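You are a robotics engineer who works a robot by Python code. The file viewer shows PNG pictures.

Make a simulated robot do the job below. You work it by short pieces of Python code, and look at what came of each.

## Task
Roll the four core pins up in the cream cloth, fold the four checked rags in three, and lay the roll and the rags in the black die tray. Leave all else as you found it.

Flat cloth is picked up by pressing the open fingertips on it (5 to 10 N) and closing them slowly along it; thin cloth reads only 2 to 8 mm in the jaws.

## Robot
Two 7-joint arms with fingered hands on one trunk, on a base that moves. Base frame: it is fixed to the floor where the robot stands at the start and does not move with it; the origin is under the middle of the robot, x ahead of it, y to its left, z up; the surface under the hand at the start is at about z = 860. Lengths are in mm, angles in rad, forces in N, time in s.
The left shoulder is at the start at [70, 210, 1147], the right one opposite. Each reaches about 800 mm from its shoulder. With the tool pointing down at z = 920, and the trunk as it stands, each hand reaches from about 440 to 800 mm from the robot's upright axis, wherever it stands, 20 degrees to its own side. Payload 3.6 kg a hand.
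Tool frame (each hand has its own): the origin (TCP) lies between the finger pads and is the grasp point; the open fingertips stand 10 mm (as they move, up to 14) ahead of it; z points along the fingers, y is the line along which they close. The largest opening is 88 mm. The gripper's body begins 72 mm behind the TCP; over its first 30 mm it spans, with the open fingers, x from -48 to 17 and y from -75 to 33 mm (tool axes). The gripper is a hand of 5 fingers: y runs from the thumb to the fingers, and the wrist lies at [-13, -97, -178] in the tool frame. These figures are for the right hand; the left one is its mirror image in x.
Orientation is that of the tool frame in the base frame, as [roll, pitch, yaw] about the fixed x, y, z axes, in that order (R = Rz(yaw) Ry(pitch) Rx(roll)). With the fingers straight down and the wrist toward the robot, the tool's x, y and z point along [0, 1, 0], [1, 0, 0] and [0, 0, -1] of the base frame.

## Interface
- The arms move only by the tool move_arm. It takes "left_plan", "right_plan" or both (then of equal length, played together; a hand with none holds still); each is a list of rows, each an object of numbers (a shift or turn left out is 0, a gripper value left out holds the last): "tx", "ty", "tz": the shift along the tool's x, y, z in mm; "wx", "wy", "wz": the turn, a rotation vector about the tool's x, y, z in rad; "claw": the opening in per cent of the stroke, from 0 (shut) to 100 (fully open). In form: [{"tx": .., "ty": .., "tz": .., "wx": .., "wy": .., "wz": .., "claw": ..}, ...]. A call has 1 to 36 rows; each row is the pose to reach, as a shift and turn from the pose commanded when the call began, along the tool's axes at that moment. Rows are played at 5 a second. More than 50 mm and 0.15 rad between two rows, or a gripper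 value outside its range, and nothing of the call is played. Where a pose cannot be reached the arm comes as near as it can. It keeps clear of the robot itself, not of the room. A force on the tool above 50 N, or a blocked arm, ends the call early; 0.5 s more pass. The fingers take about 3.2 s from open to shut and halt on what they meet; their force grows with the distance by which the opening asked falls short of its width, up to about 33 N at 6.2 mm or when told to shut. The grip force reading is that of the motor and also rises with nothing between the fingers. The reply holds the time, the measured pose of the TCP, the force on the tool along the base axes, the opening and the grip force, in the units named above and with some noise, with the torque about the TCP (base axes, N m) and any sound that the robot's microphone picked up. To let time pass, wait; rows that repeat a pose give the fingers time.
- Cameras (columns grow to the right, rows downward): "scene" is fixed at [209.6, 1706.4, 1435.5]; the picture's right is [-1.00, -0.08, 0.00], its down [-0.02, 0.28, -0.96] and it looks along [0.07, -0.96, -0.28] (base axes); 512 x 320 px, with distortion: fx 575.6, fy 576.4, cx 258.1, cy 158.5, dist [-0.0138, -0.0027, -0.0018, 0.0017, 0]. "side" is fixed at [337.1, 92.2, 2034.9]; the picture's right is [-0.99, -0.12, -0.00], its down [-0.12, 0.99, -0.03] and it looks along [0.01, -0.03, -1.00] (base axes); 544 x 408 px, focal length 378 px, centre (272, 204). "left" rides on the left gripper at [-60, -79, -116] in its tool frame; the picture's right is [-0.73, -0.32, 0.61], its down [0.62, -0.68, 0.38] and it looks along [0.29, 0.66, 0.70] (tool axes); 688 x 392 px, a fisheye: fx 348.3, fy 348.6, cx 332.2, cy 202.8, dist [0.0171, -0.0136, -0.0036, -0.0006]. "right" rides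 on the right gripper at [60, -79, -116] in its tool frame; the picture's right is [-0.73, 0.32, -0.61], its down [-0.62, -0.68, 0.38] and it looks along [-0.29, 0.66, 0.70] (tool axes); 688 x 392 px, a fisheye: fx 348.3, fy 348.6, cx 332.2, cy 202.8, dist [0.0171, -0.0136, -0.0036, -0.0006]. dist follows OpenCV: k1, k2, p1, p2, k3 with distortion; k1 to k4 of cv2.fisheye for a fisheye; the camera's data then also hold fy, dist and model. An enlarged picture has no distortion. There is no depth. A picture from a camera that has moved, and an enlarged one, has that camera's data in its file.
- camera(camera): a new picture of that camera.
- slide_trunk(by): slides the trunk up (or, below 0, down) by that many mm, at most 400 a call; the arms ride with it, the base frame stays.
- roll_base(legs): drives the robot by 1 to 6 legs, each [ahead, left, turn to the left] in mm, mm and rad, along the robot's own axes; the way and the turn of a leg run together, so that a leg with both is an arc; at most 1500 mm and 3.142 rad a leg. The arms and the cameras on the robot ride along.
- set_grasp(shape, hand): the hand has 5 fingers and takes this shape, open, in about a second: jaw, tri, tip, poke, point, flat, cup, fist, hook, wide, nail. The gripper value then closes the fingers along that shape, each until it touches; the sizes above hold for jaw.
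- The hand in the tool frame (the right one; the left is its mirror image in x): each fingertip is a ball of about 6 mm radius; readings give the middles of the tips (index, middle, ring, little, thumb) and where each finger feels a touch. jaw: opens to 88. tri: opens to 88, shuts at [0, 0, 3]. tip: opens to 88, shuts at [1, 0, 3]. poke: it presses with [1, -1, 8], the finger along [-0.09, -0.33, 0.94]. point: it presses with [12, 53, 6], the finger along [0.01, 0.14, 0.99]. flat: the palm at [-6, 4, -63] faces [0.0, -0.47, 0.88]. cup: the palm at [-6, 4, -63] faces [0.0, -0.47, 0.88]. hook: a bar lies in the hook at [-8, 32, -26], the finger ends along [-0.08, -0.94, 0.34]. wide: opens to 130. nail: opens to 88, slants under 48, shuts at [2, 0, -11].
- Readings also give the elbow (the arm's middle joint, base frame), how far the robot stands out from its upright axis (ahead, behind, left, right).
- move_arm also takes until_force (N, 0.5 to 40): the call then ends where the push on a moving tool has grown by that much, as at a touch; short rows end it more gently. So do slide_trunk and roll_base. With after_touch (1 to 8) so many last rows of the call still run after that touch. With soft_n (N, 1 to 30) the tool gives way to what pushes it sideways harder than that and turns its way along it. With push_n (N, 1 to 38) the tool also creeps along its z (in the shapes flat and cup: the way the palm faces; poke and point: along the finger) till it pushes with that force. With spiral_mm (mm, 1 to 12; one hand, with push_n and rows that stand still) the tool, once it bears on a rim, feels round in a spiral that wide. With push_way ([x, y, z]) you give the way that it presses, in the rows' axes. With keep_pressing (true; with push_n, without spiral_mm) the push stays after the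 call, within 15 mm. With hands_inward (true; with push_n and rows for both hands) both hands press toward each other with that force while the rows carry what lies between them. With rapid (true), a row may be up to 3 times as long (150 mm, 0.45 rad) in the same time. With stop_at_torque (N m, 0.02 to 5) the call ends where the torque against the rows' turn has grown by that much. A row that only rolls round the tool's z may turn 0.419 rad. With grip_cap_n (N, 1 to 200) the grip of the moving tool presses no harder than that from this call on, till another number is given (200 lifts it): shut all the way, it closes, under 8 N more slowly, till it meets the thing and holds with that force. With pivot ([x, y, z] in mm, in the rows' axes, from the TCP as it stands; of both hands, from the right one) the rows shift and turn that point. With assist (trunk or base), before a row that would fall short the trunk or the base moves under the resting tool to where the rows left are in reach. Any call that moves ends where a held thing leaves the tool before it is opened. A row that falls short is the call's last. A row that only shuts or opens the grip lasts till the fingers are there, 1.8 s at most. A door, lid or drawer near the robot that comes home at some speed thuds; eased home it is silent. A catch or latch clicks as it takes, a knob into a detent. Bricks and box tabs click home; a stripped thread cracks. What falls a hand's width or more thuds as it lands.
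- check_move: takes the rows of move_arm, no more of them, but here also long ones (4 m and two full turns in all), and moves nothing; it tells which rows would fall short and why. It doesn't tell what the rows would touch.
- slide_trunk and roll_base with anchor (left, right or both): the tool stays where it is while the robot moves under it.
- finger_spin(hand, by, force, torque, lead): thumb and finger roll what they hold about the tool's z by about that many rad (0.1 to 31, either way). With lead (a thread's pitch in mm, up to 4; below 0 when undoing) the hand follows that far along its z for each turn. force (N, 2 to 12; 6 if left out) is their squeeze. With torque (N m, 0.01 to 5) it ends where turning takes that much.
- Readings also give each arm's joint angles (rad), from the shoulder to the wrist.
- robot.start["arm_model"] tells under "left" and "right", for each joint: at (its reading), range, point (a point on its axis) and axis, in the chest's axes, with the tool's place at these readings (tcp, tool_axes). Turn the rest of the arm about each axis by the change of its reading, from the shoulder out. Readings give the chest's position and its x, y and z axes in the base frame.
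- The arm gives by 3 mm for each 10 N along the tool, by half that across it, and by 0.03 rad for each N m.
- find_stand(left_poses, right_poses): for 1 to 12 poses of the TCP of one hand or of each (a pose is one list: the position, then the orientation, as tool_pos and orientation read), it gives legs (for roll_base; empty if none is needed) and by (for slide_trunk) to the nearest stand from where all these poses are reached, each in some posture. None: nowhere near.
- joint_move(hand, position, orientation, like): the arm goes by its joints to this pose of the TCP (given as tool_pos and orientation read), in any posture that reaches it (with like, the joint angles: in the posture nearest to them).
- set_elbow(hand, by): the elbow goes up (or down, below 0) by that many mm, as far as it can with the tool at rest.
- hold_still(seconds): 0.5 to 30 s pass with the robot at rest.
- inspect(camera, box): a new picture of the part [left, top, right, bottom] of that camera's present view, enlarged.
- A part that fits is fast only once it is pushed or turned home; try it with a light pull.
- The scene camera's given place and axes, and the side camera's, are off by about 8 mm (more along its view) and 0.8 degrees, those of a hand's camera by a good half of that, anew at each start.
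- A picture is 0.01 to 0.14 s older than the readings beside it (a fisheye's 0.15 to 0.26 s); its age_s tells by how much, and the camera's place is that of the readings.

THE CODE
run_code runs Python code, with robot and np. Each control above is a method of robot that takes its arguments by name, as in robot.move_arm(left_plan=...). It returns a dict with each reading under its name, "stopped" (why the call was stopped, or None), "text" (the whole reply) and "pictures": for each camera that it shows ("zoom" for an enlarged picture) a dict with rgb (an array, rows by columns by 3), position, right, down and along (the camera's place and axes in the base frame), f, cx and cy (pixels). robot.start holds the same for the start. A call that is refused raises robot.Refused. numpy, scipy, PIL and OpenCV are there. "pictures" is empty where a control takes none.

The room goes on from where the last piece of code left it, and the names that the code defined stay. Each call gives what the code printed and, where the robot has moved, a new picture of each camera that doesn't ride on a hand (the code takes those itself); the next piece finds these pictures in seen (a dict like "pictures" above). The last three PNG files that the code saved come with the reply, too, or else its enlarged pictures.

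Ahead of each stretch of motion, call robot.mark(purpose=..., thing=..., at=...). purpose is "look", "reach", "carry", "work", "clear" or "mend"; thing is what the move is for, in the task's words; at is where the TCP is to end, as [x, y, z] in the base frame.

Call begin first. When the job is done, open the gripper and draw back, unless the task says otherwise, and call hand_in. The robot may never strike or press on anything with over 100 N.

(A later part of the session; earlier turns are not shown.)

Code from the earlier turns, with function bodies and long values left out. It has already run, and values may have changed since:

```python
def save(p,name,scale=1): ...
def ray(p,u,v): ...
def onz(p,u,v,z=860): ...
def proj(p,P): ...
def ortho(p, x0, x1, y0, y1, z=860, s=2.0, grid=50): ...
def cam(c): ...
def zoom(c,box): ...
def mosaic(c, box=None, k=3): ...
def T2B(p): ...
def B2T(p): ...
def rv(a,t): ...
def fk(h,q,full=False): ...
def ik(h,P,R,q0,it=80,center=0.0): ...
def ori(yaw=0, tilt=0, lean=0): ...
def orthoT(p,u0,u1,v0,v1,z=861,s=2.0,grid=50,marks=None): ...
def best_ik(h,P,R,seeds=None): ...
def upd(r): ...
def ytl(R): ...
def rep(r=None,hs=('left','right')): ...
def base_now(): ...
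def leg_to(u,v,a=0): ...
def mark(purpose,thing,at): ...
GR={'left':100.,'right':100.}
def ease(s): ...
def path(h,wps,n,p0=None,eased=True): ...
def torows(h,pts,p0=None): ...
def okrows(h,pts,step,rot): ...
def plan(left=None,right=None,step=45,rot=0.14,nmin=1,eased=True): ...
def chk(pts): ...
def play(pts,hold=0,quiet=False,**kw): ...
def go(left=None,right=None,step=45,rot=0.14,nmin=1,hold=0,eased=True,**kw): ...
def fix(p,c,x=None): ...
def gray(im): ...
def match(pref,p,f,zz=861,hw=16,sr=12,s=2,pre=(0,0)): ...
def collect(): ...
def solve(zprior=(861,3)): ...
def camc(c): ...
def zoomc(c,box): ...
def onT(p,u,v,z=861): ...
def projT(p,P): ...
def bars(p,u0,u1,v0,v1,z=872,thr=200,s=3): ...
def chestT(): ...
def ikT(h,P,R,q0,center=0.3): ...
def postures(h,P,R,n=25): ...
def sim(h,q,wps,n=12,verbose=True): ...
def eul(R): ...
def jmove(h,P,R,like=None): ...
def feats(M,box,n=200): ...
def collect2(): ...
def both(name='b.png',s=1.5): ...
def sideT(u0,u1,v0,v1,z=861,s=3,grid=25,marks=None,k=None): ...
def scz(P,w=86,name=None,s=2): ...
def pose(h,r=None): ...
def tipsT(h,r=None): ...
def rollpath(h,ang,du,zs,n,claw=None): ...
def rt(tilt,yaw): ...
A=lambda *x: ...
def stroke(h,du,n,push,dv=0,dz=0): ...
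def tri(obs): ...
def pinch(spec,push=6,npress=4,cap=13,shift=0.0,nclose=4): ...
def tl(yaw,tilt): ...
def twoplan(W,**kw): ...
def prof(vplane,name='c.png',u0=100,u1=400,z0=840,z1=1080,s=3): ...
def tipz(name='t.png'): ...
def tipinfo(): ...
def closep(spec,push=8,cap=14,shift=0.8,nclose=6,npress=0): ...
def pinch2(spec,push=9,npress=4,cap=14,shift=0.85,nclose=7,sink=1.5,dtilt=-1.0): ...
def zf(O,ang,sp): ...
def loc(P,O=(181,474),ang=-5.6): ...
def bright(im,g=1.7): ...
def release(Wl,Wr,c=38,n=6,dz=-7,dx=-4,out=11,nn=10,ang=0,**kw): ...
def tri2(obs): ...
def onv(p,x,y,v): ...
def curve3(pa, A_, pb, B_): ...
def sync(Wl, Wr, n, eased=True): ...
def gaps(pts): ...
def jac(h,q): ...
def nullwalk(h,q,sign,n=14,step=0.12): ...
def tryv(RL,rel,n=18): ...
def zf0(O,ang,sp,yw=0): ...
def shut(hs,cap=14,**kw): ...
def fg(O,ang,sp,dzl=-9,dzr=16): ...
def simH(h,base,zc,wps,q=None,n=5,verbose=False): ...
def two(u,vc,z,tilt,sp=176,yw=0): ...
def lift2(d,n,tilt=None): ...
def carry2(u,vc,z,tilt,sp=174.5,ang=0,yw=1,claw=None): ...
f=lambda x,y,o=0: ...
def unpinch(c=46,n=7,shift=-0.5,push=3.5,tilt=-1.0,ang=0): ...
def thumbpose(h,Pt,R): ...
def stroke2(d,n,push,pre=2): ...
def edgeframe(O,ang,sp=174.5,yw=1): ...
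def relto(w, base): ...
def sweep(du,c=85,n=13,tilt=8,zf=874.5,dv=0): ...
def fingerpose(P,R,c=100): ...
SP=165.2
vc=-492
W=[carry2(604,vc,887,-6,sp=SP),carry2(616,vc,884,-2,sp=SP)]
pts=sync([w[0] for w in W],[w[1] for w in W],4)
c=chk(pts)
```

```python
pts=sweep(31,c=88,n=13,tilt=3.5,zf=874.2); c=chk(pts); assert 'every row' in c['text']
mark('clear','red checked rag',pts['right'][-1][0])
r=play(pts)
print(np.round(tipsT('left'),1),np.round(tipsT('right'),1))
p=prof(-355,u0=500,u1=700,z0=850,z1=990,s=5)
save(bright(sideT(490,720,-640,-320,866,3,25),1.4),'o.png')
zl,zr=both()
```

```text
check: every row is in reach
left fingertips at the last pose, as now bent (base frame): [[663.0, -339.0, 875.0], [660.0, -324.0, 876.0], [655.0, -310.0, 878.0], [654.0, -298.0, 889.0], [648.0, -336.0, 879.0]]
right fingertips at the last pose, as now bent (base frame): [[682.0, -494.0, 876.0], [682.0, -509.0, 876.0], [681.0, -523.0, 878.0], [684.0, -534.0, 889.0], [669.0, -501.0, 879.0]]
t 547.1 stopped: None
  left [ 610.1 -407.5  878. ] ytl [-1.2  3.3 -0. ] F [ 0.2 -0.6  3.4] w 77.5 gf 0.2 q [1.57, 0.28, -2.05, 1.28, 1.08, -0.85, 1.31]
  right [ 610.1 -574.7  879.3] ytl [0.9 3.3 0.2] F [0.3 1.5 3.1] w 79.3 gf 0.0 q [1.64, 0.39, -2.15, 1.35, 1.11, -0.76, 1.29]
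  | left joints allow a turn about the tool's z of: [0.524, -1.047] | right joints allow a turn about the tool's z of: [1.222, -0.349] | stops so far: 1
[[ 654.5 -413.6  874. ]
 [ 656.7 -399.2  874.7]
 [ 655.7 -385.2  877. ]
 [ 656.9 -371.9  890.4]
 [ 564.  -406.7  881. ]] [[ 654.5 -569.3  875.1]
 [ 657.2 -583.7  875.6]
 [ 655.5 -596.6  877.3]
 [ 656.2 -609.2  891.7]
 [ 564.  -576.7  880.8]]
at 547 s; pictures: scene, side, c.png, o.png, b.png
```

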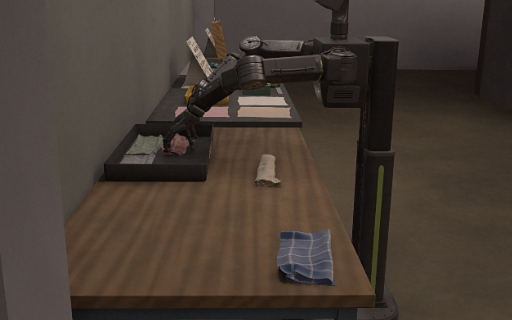

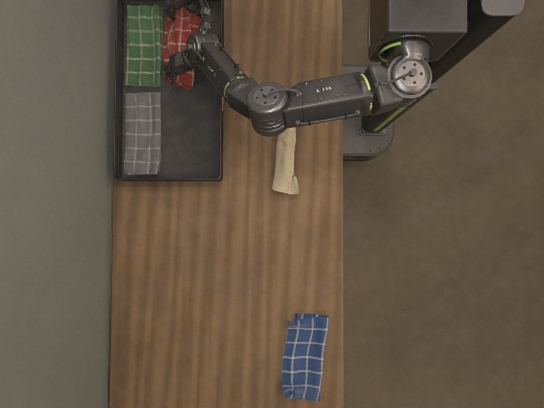

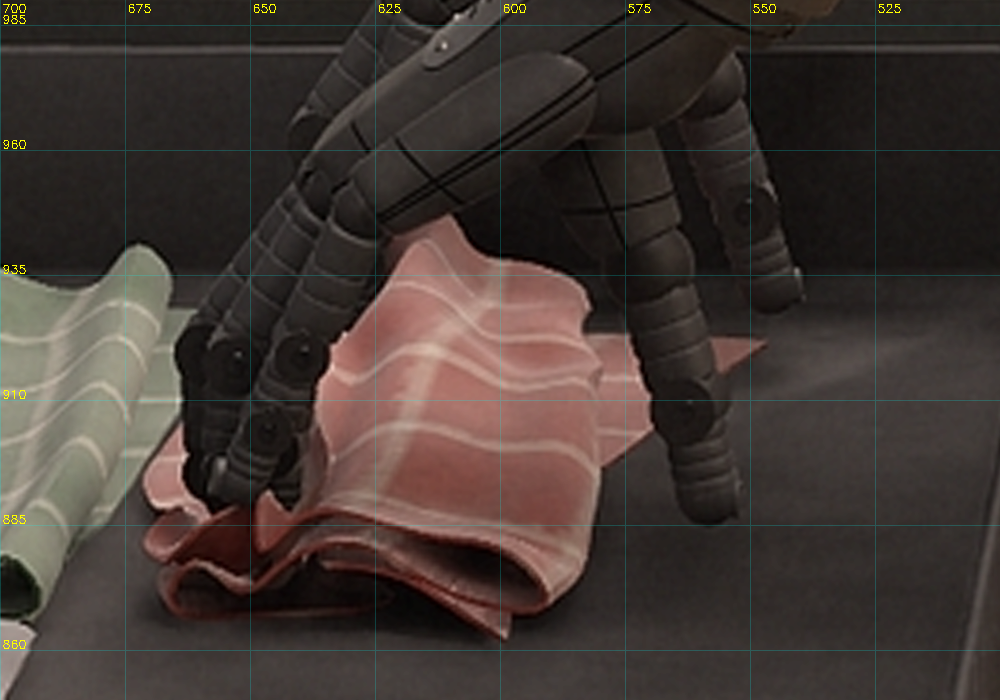

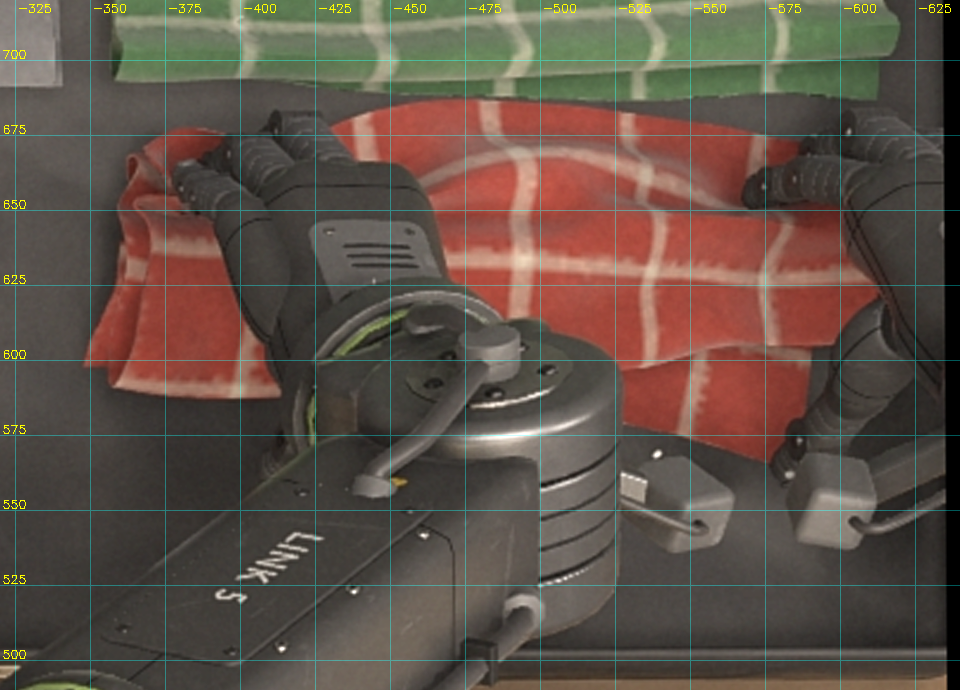

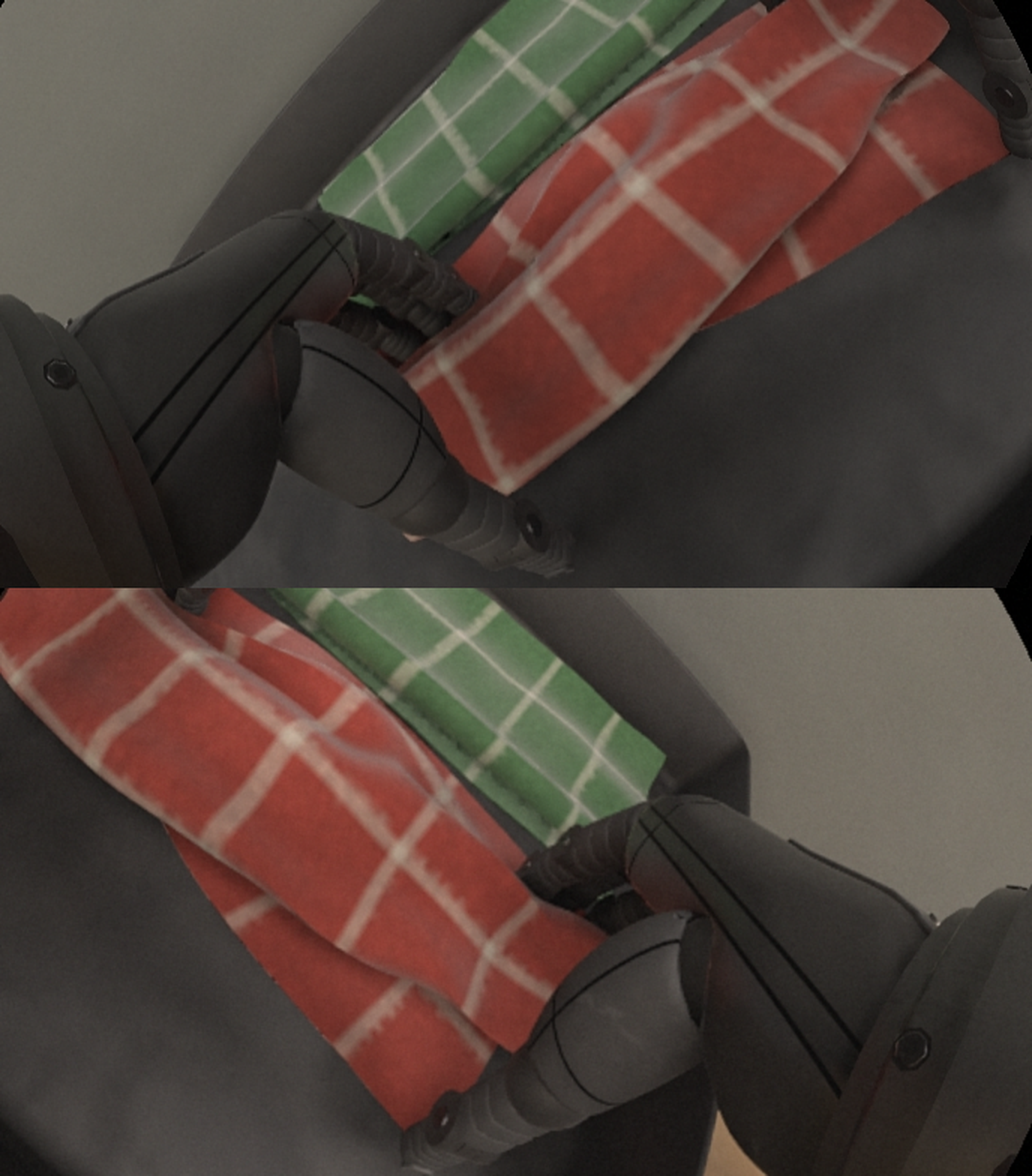

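```python
pts={}
for h,yw,c_ in (('left',-1,50),('right',1,45)):
    p,R=pose(h); pts[h]=[(p+A(0,0,8),R,88),(p+A(0,0,22),R,88)]
    GR[h]=88; pts[h]+=path(h,[(A(622,p[1],910),rt(-2,yw),c_)],7,p0=(pts[h][-1][0],R),eased=False)
mark('mend','red checked rag',pts['right'][-1][0])
r=play(pts)
p=prof(-355,u0=530,u1=700,z0=850,z1=960,s=6)
save(bright(sideT(490,720,-640,-320,866,3,25),1.4),'o.png')
zl,zr=both()
```

```text
t 550.1 stopped: None
  left [ 621.9 -407.5  910.6] ytl [-1.2 -1.5 -0.1] F [-0.7  0.1 -0.1] w 43.8 gf 0.0 q [1.64, 0.3, -2.07, 1.34, 1.0, -0.85, 1.4]
  right [ 622.5 -574.9  909.4] ytl [ 0.8 -1.5  0. ] F [-0.4 -0.4  0. ] w 39.8 gf 0.0 q [1.69, 0.41, -2.15, 1.4, 1.02, -0.77, 1.38]
  | left joints allow a turn about the tool's z of: [0.524, -1.222] | right joints allow a turn about the tool's z of: [1.396, -0.349] | stops so far: 1
at 550 s; pictures: scene, side, c.png, o.png, b.png
```

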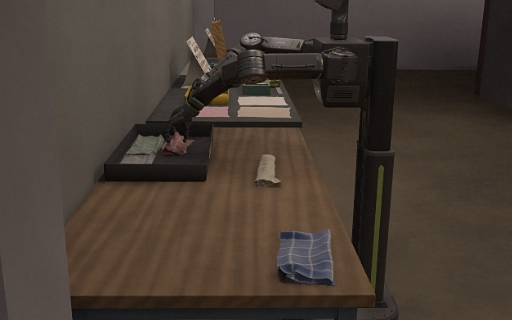

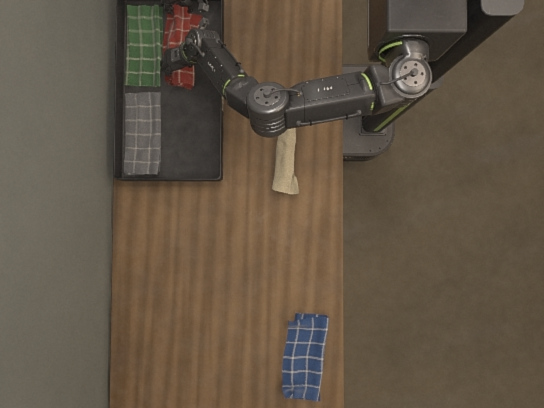

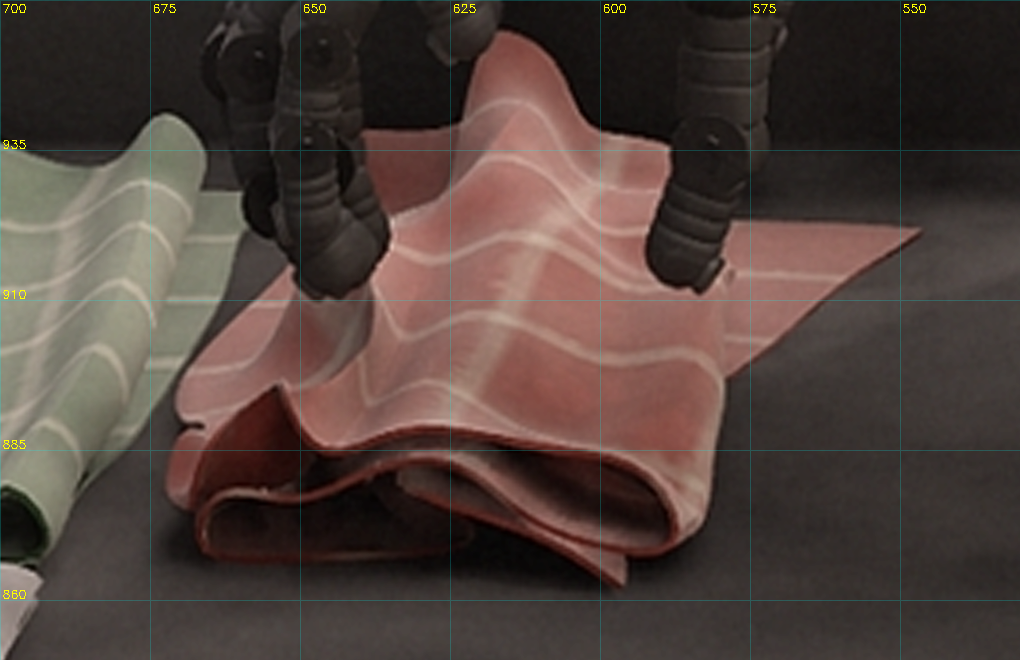

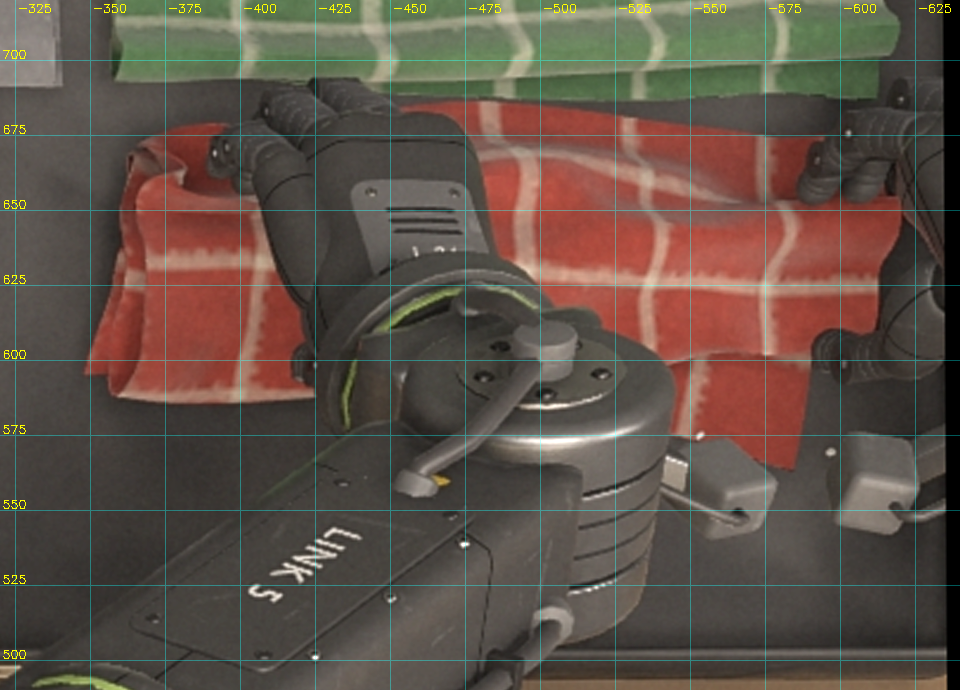

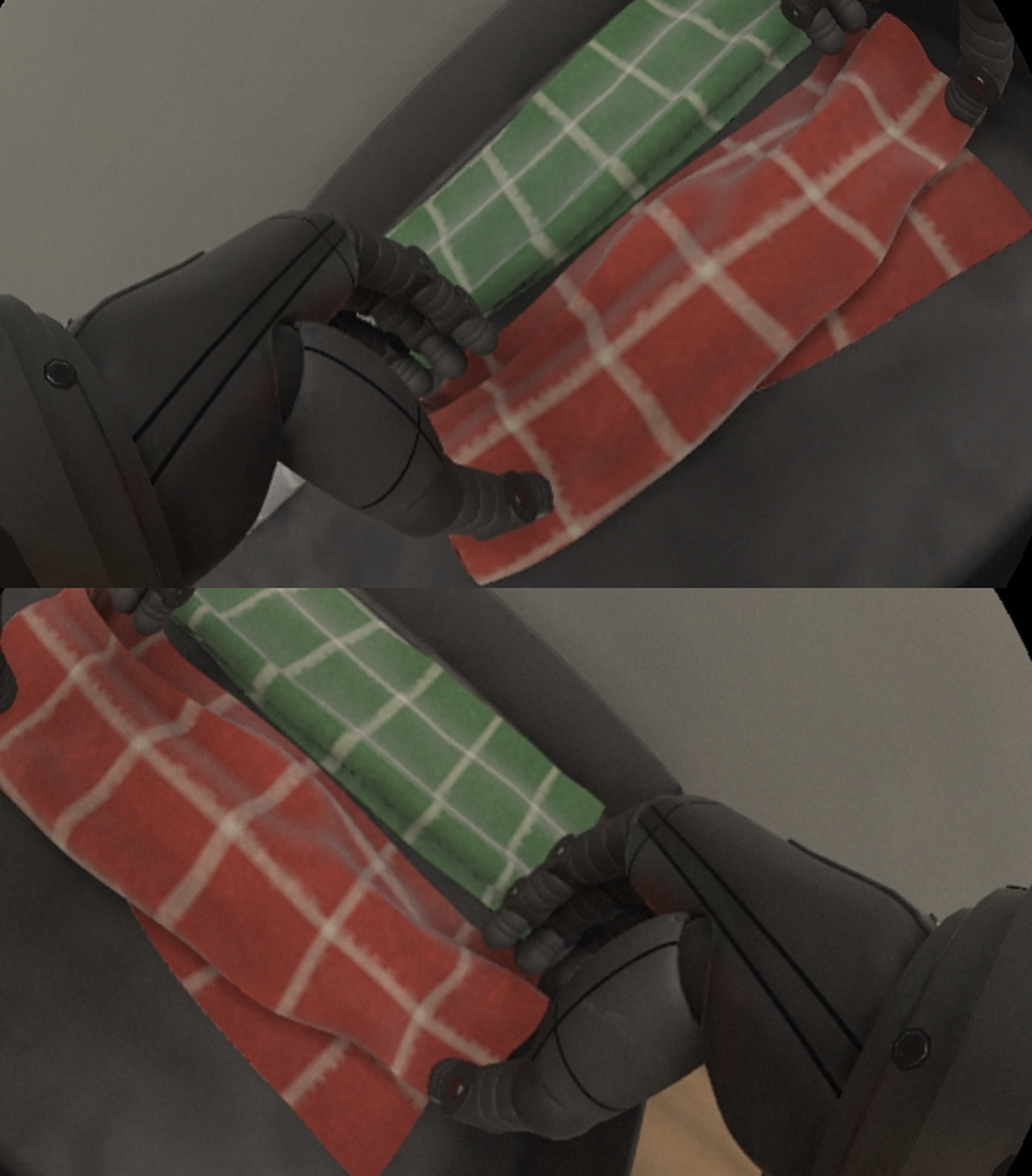

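```python
def spanpose(uf,ut,v,zf,zt,yw):
    d=uf-ut; c_=(d-13)/0.86; tilt=np.degrees(np.arctan2(zt-zf,d)); R=rt(tilt,yw)
    return (A(uf,v,zf)-R@A(0,6+0.43*c_,3),R,float(c_))
wl=spanpose(664,602,-405,874,872.3,-1); wr=spanpose(658,615,-572,873.7,872.3,1); print(wl[0],wl[2],wr[0],wr[2])
pts=plan(left=[(wl[0]+A(0,0,16),wl[1],wl[2]),wl],right=[(wr[0]+A(0,0,16),wr[1],wr[2]),wr],nmin=6); c=chk(pts); assert 'every row' in c['text']
mark('mend','red checked rag',wr[0])
r=play(pts,hold=1)
print(np.round(tipsT('left'),1),np.round(tipsT('right'),1)); print(r['left_ft_torque'],r['right_ft_torque'],r['left_fingertips'],r['right_fingertips'])
p=prof(-355,u0=530,u1=700,z0=850,z1=960,s=6)
zl,zr=both()
```

```text
[ 633.4 -404.5  876.2] 56.97674418604651 [ 636.9 -572.4  876. ] 34.883720930232556
check: every row is in reach
left fingertips at the last pose, as now bent (base frame): [[705.0, -330.0, 875.0], [703.0, -316.0, 875.0], [703.0, -302.0, 878.0], [702.0, -289.0, 888.0], [648.0, -331.0, 873.0]]
right fingertips at the last pose, as now bent (base frame): [[724.0, -486.0, 875.0], [726.0, -500.0, 875.0], [729.0, -514.0, 878.0], [731.0, -526.0, 888.0], [673.0, -498.0, 874.0]]
t 552.0 stopped: None
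  left [ 633.5 -404.8  877.1] ytl [-0.9 -1.7  0.3] F [-0.1  0.2  2.1] w 49.4 gf 0.1 q [1.55, 0.26, -2.07, 1.22, 0.97, -0.8, 1.38]
  right [ 636.4 -572.5  877.5] ytl [ 0.8 -2.  -0. ] F [ 0.5 -0.3  2.9] w 30.8 gf 0.1 q [1.59, 0.35, -2.14, 1.27, 0.99, -0.71, 1.36]
  | left joints allow a turn about the tool's z of: [0.524, -1.047] | right joints allow a turn about the tool's z of: [1.222, -0.349] | stops so far: 1
[[ 663.7 -409.5  875.6]
 [ 664.2 -396.6  875. ]
 [ 664.6 -381.8  877.7]
 [ 667.1 -369.4  888.5]
 [ 602.5 -404.1  873.1]] [[ 657.  -567.1  875.1]
 [ 658.4 -581.1  874.8]
 [ 658.5 -595.7  878. ]
 [ 660.2 -606.4  888. ]
 [ 615.4 -572.6  875. ]]
[-0.03, 0.08, -0.02] [-0.04, 0.0, 0.01] [[-4.3, 30.2, 2.4], [8.7, 30.5, 3.0], [23.5, 30.8, 0.4], [36.0, 33.4, -10.2], [0.2, -31.1, 3.1]] [[5.1, 20.6, 3.1], [-9.0, 21.8, 3.5], [-23.6, 21.8, 0.3], [-34.3, 23.7, -9.7], [0.2, -21.1, 1.8]]
at 552 s; pictures: scene, side, c.png, b.png
```

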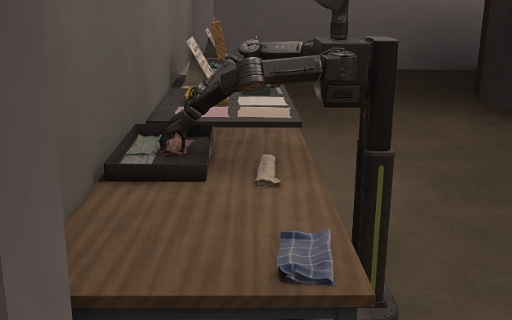

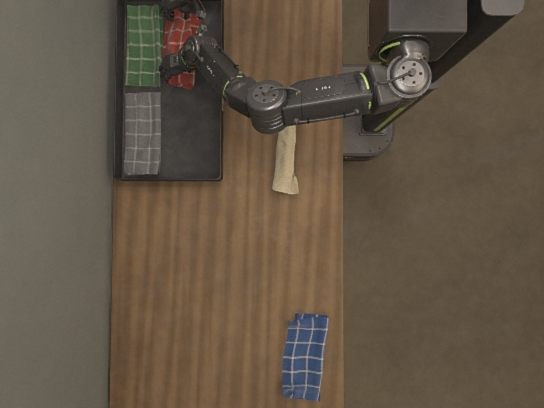

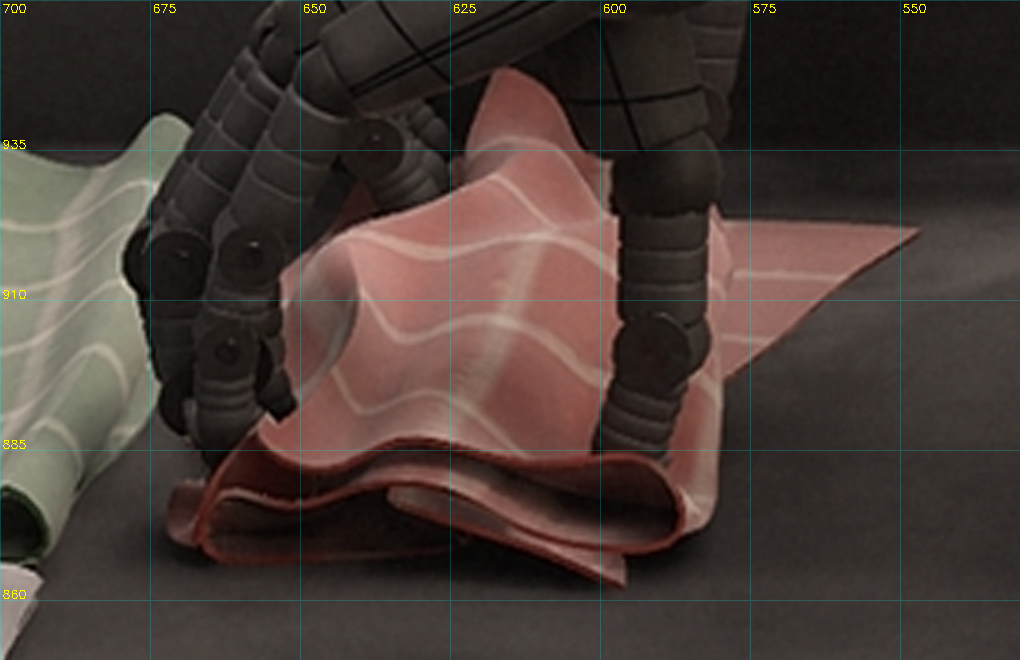

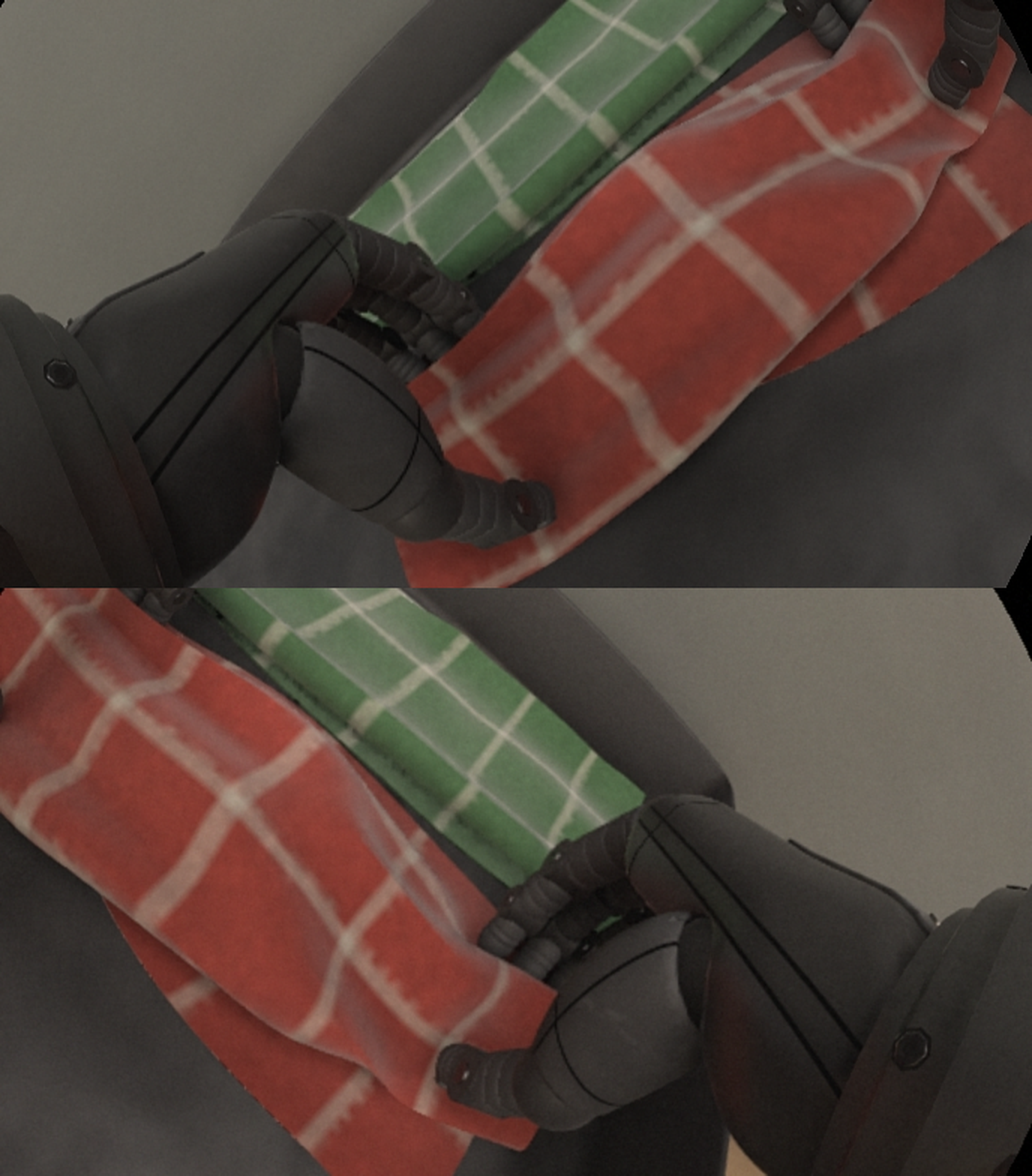

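```python
def spanpose(uf,ut,v,zf,zt,yw):
    d=uf-ut; c_=(d-13)/0.86; tz=float(np.interp(c_,[55,90],[3,1])); fz=float(np.interp(c_,[55,100],[3,2.5]))
    tilt=np.degrees(np.arctan2((zt+tz)-(zf+fz),d)); R=rt(tilt,yw)
    return (A(uf,v,zf)-R@A(0,6+0.43*c_,fz),R,float(c_))
n=9
pts={'left':[spanpose(664,602,-405,874,870.8,-1)]+[spanpose(664,602-29*k/n,-405,874,870.8,-1) for k in range(1,n+1)],
     'right':[spanpose(658,615,-572,873.7,872,1)]+[spanpose(658,615-38*k/n,-572,873.7,871.6,1) for k in range(1,n+1)]}
mark('mend','red checked rag',pts['right'][-1][0])
r=play(pts,hold=1)
print(np.round(tipsT('left'),1),np.round(tipsT('right'),1))
p=prof(-355,u0=530,u1=700,z0=850,z1=960,s=6)
save(bright(sideT(490,720,-640,-320,866,3,25),1.4),'o.png')
zl,zr=both()
```

```text
t 554.8 stopped: None
  left [ 617.1 -404.2  875.5] ytl [-0.8 -2.7 -0.3] F [-2.1 -0.4  8.3] w 77.1 gf 4.5 q [1.58, 0.3, -2.1, 1.33, 0.9, -0.81, 1.49]
  right [ 616.5 -573.3  874.3] ytl [ 1.4 -2.  -0.1] F [-0.3 -0.2  4.5] w 70.2 gf 0.0 q [1.62, 0.39, -2.16, 1.37, 0.93, -0.73, 1.44]
  | left joints allow a turn about the tool's z of: [0.524, -1.222] | right joints allow a turn about the tool's z of: [1.396, -0.349] | stops so far: 1
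[[ 653.7 -409.8  875.9]
 [ 657.5 -395.5  876.9]
 [ 657.9 -381.8  880.5]
 [ 656.1 -367.6  892.5]
 [ 580.  -403.9  872.1]] [[ 656.6 -567.5  873. ]
 [ 657.3 -581.1  872.7]
 [ 657.5 -594.8  878.7]
 [ 655.8 -606.7  889.4]
 [ 571.6 -574.6  872.7]]
at 555 s; pictures: scene, side, c.png, o.png, b.png
```

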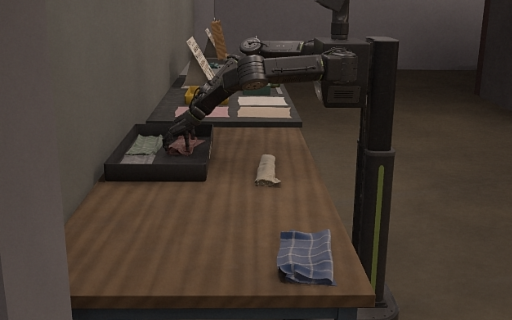

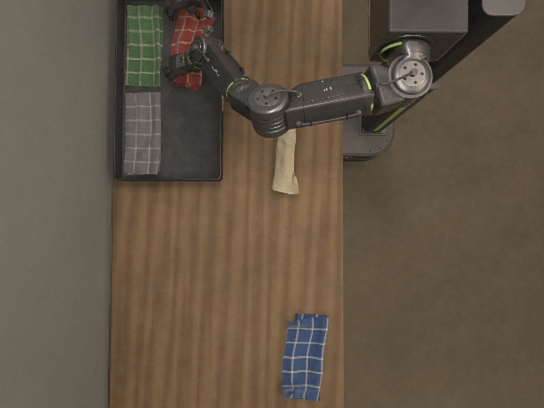

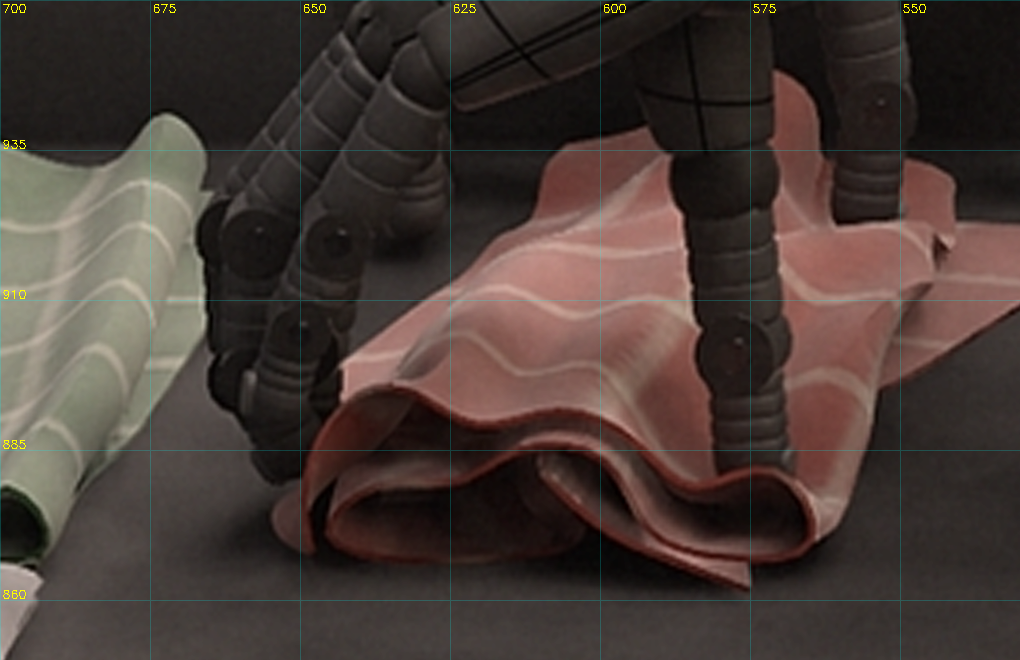

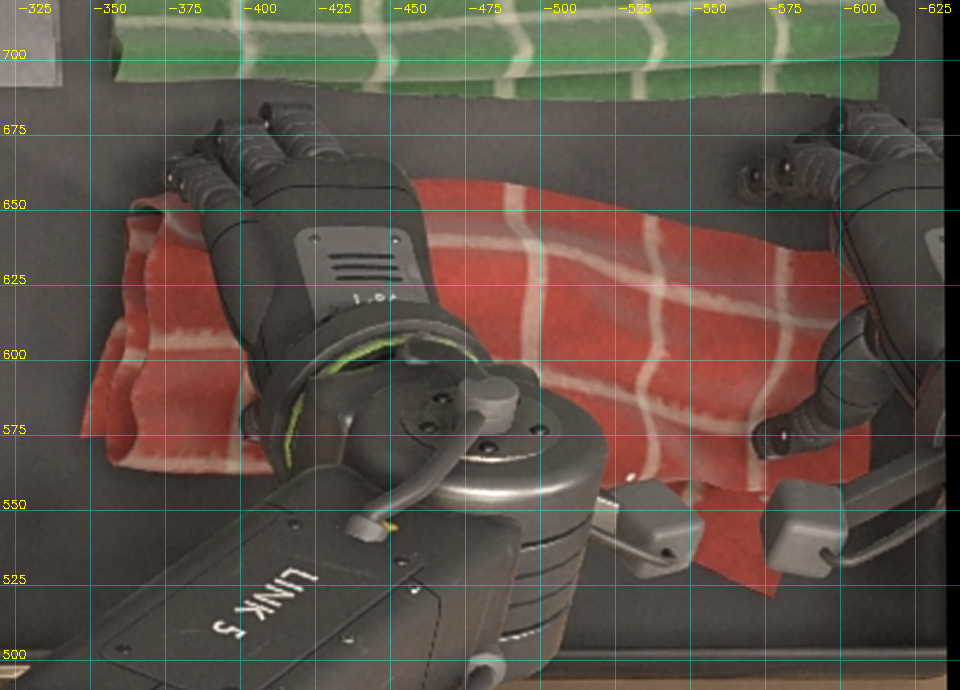

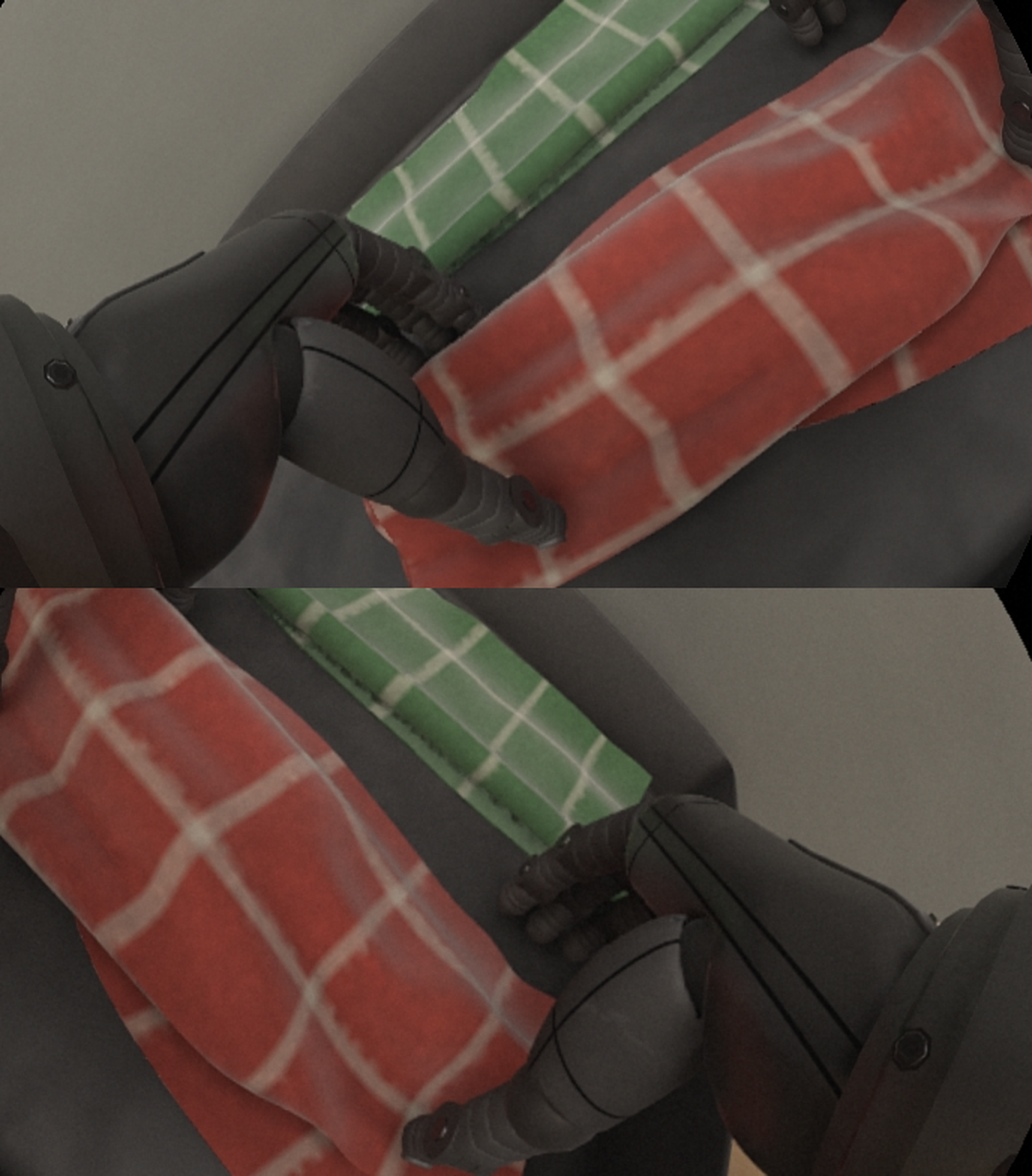

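```python
wl=spanpose(586,546,-392,898,901.5,-1); wr=spanpose(580,540,-576,898,901.5,1); print(wl[0],wl[2],ytl(wl[1]))
pts={}
for h,w in (('left',wl),('right',wr)):
    p,R=pose(h); c0=GR[h]; pts[h]=[(p+A(0,0,8),R,c0),(p+A(0,0,22),R,c0)]
    pts[h]+=path(h,[(p+A(-12,0,34),rt(0,0),c0*0.75),w],9,p0=(pts[h][-1][0],R),eased=False)
c=chk(pts); assert 'every row' in c['text']
mark('mend','red checked rag',wr[0]-A(0,0,24))
r=play(pts,hold=1)
p=prof(-355,u0=500,u1=700,z0=850,z1=960,s=6)
save(bright(sideT(490,720,-640,-320,866,3,25),1.4),'o.png')
zl,zr=both()
```

```text
[ 566.8 -391.7  902.7] 31.3953488372093 [-1.   5.  -0.1]
check: every row is in reach
left fingertips at the last pose, as now bent (base frame): [[650.0, -324.0, 894.0], [649.0, -310.0, 894.0], [646.0, -296.0, 898.0], [646.0, -283.0, 910.0], [572.0, -326.0, 900.0]]
right fingertips at the last pose, as now bent (base frame): [[664.0, -496.0, 895.0], [666.0, -510.0, 895.0], [669.0, -524.0, 899.0], [669.0, -536.0, 911.0], [583.0, -512.0, 904.0]]
t 558.1 stopped: None
  left [ 568.6 -391.6  901.2] ytl [-1.2  4.6  0.3] F [-0.2 -0.4  0.3] w 28.1 gf 0.0 q [1.68, 0.4, -2.09, 1.55, 1.05, -0.92, 1.43]
  right [ 562.7 -576.2  901.6] ytl [1.  4.7 0.1] F [ 0.2 -0.1  0.5] w 27.6 gf 0.0 q [1.73, 0.49, -2.16, 1.62, 1.05, -0.85, 1.42]
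  | left joints allow a turn about the tool's z of: [0.524, -1.396] | right joints allow a turn about the tool's z of: [1.396, -0.524] | stops so far: 1
at 558 s; pictures: scene, side, c.png, o.png, b.png
```

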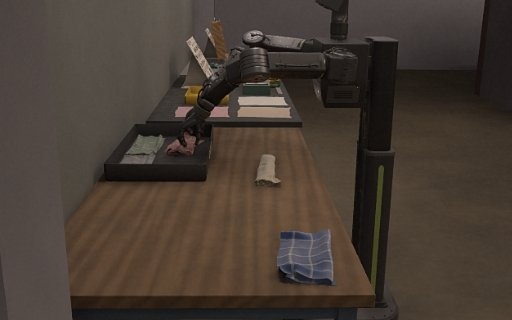

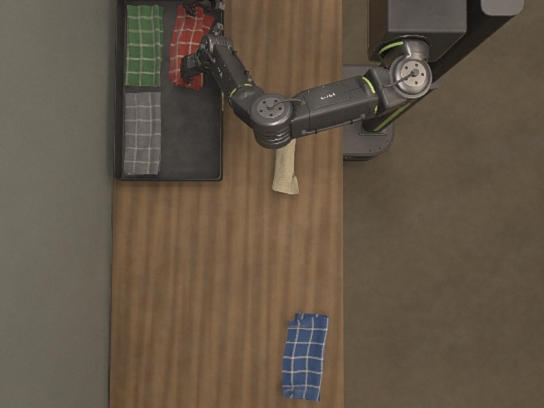

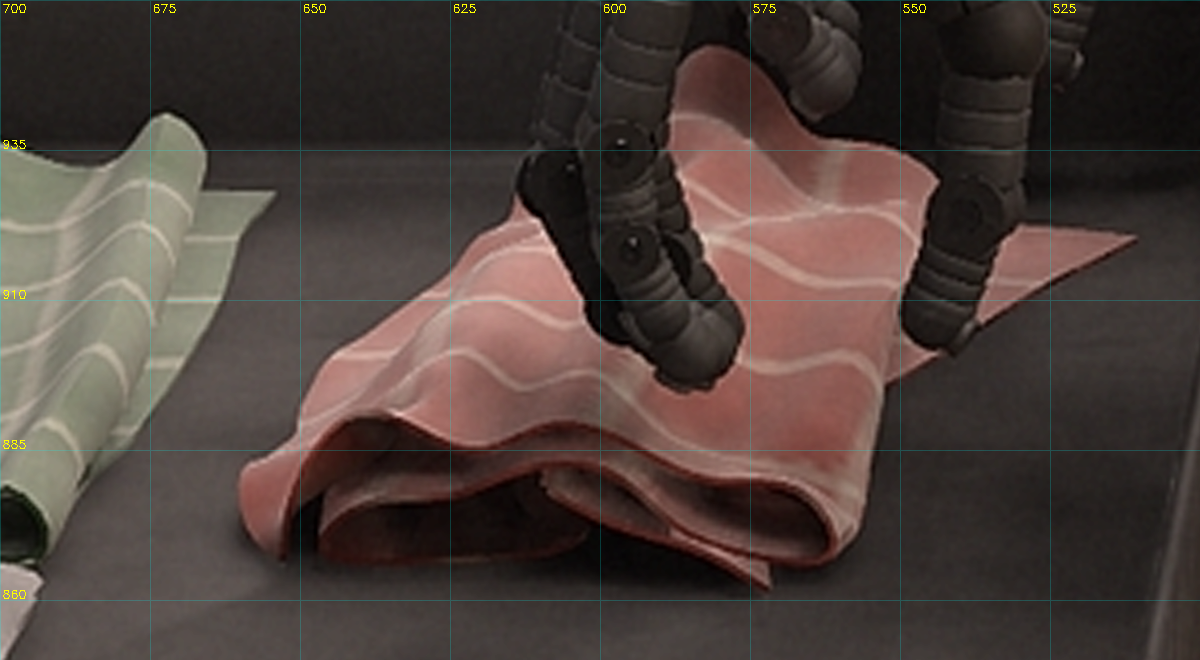

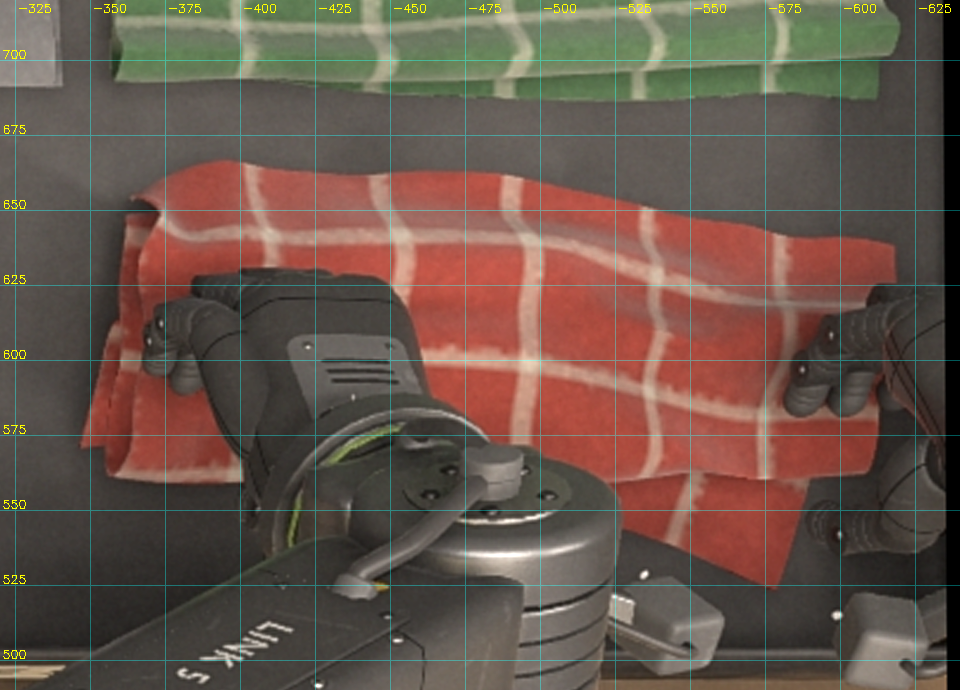

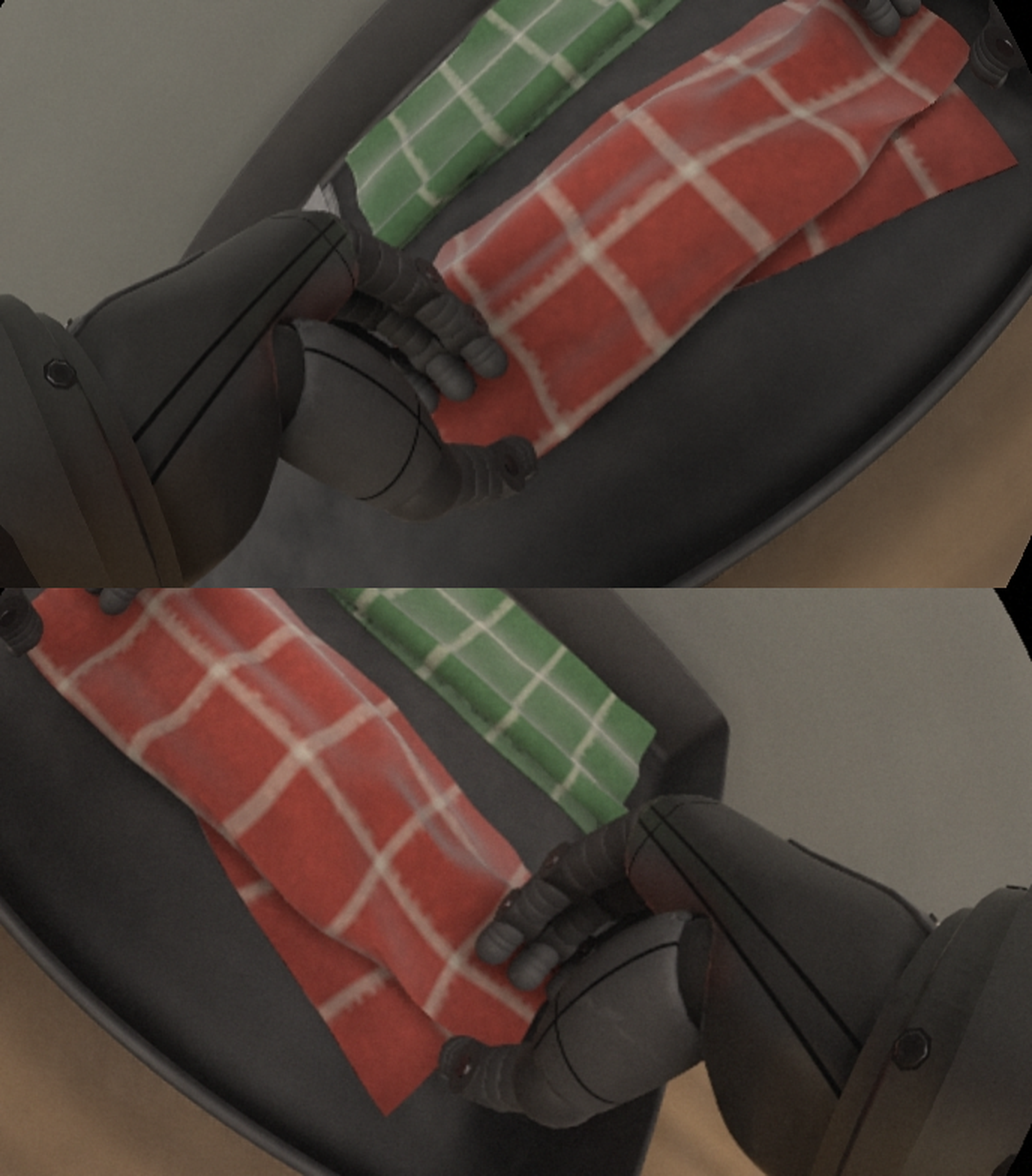

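```python
wl=spanpose(585,545,-392,873,872.8,-1); wr=spanpose(582,542,-577,872.7,872.9,1)
pts=plan(left=[wl],right=[wr],nmin=5)
mark('mend','red checked rag',wr[0]+A(13,0,0))
r=play(pts,hold=1)
print(np.round(tipsT('left'),1),np.round(tipsT('right'),1),r['left_fingertips'][4],r['right_fingertips'][4])
zl,zr=tipz()
p=prof(-355,u0=500,u1=700,z0=850,z1=960,s=6)
```

```text
t 559.8 stopped: None
  left [ 565.7 -391.9  875.8] ytl [-0.9 -0.5 -0.2] F [-0.3 -0.2  3.4] w 28.9 gf 0.1 q [1.61, 0.41, -2.1, 1.59, 0.82, -0.92, 1.59]
  right [ 561.9 -577.2  877.3] ytl [ 1.1  0.3 -0.1] F [0.9 0.5 1.6] w 28.1 gf 0.0 q [1.67, 0.48, -2.19, 1.64, 0.84, -0.84, 1.58]
  | left joints allow a turn about the tool's z of: [0.698, -1.396] | right joints allow a turn about the tool's z of: [1.571, -0.524] | stops so far: 1
[[ 585.7 -397.3  874.7]
 [ 584.9 -382.8  875.2]
 [ 586.5 -368.9  877.2]
 [ 588.5 -356.2  887.7]
 [ 545.2 -393.   875. ]] [[ 582.1 -571.7  873.3]
 [ 582.3 -586.4  874.6]
 [ 583.  -600.   877.1]
 [ 584.9 -612.8  886.9]
 [ 541.1 -577.4  875.7]] [-1.4, -20.5, 2.0] [0.2, -20.8, 1.7]
at 560 s; pictures: scene, side, t.png, c.png
```

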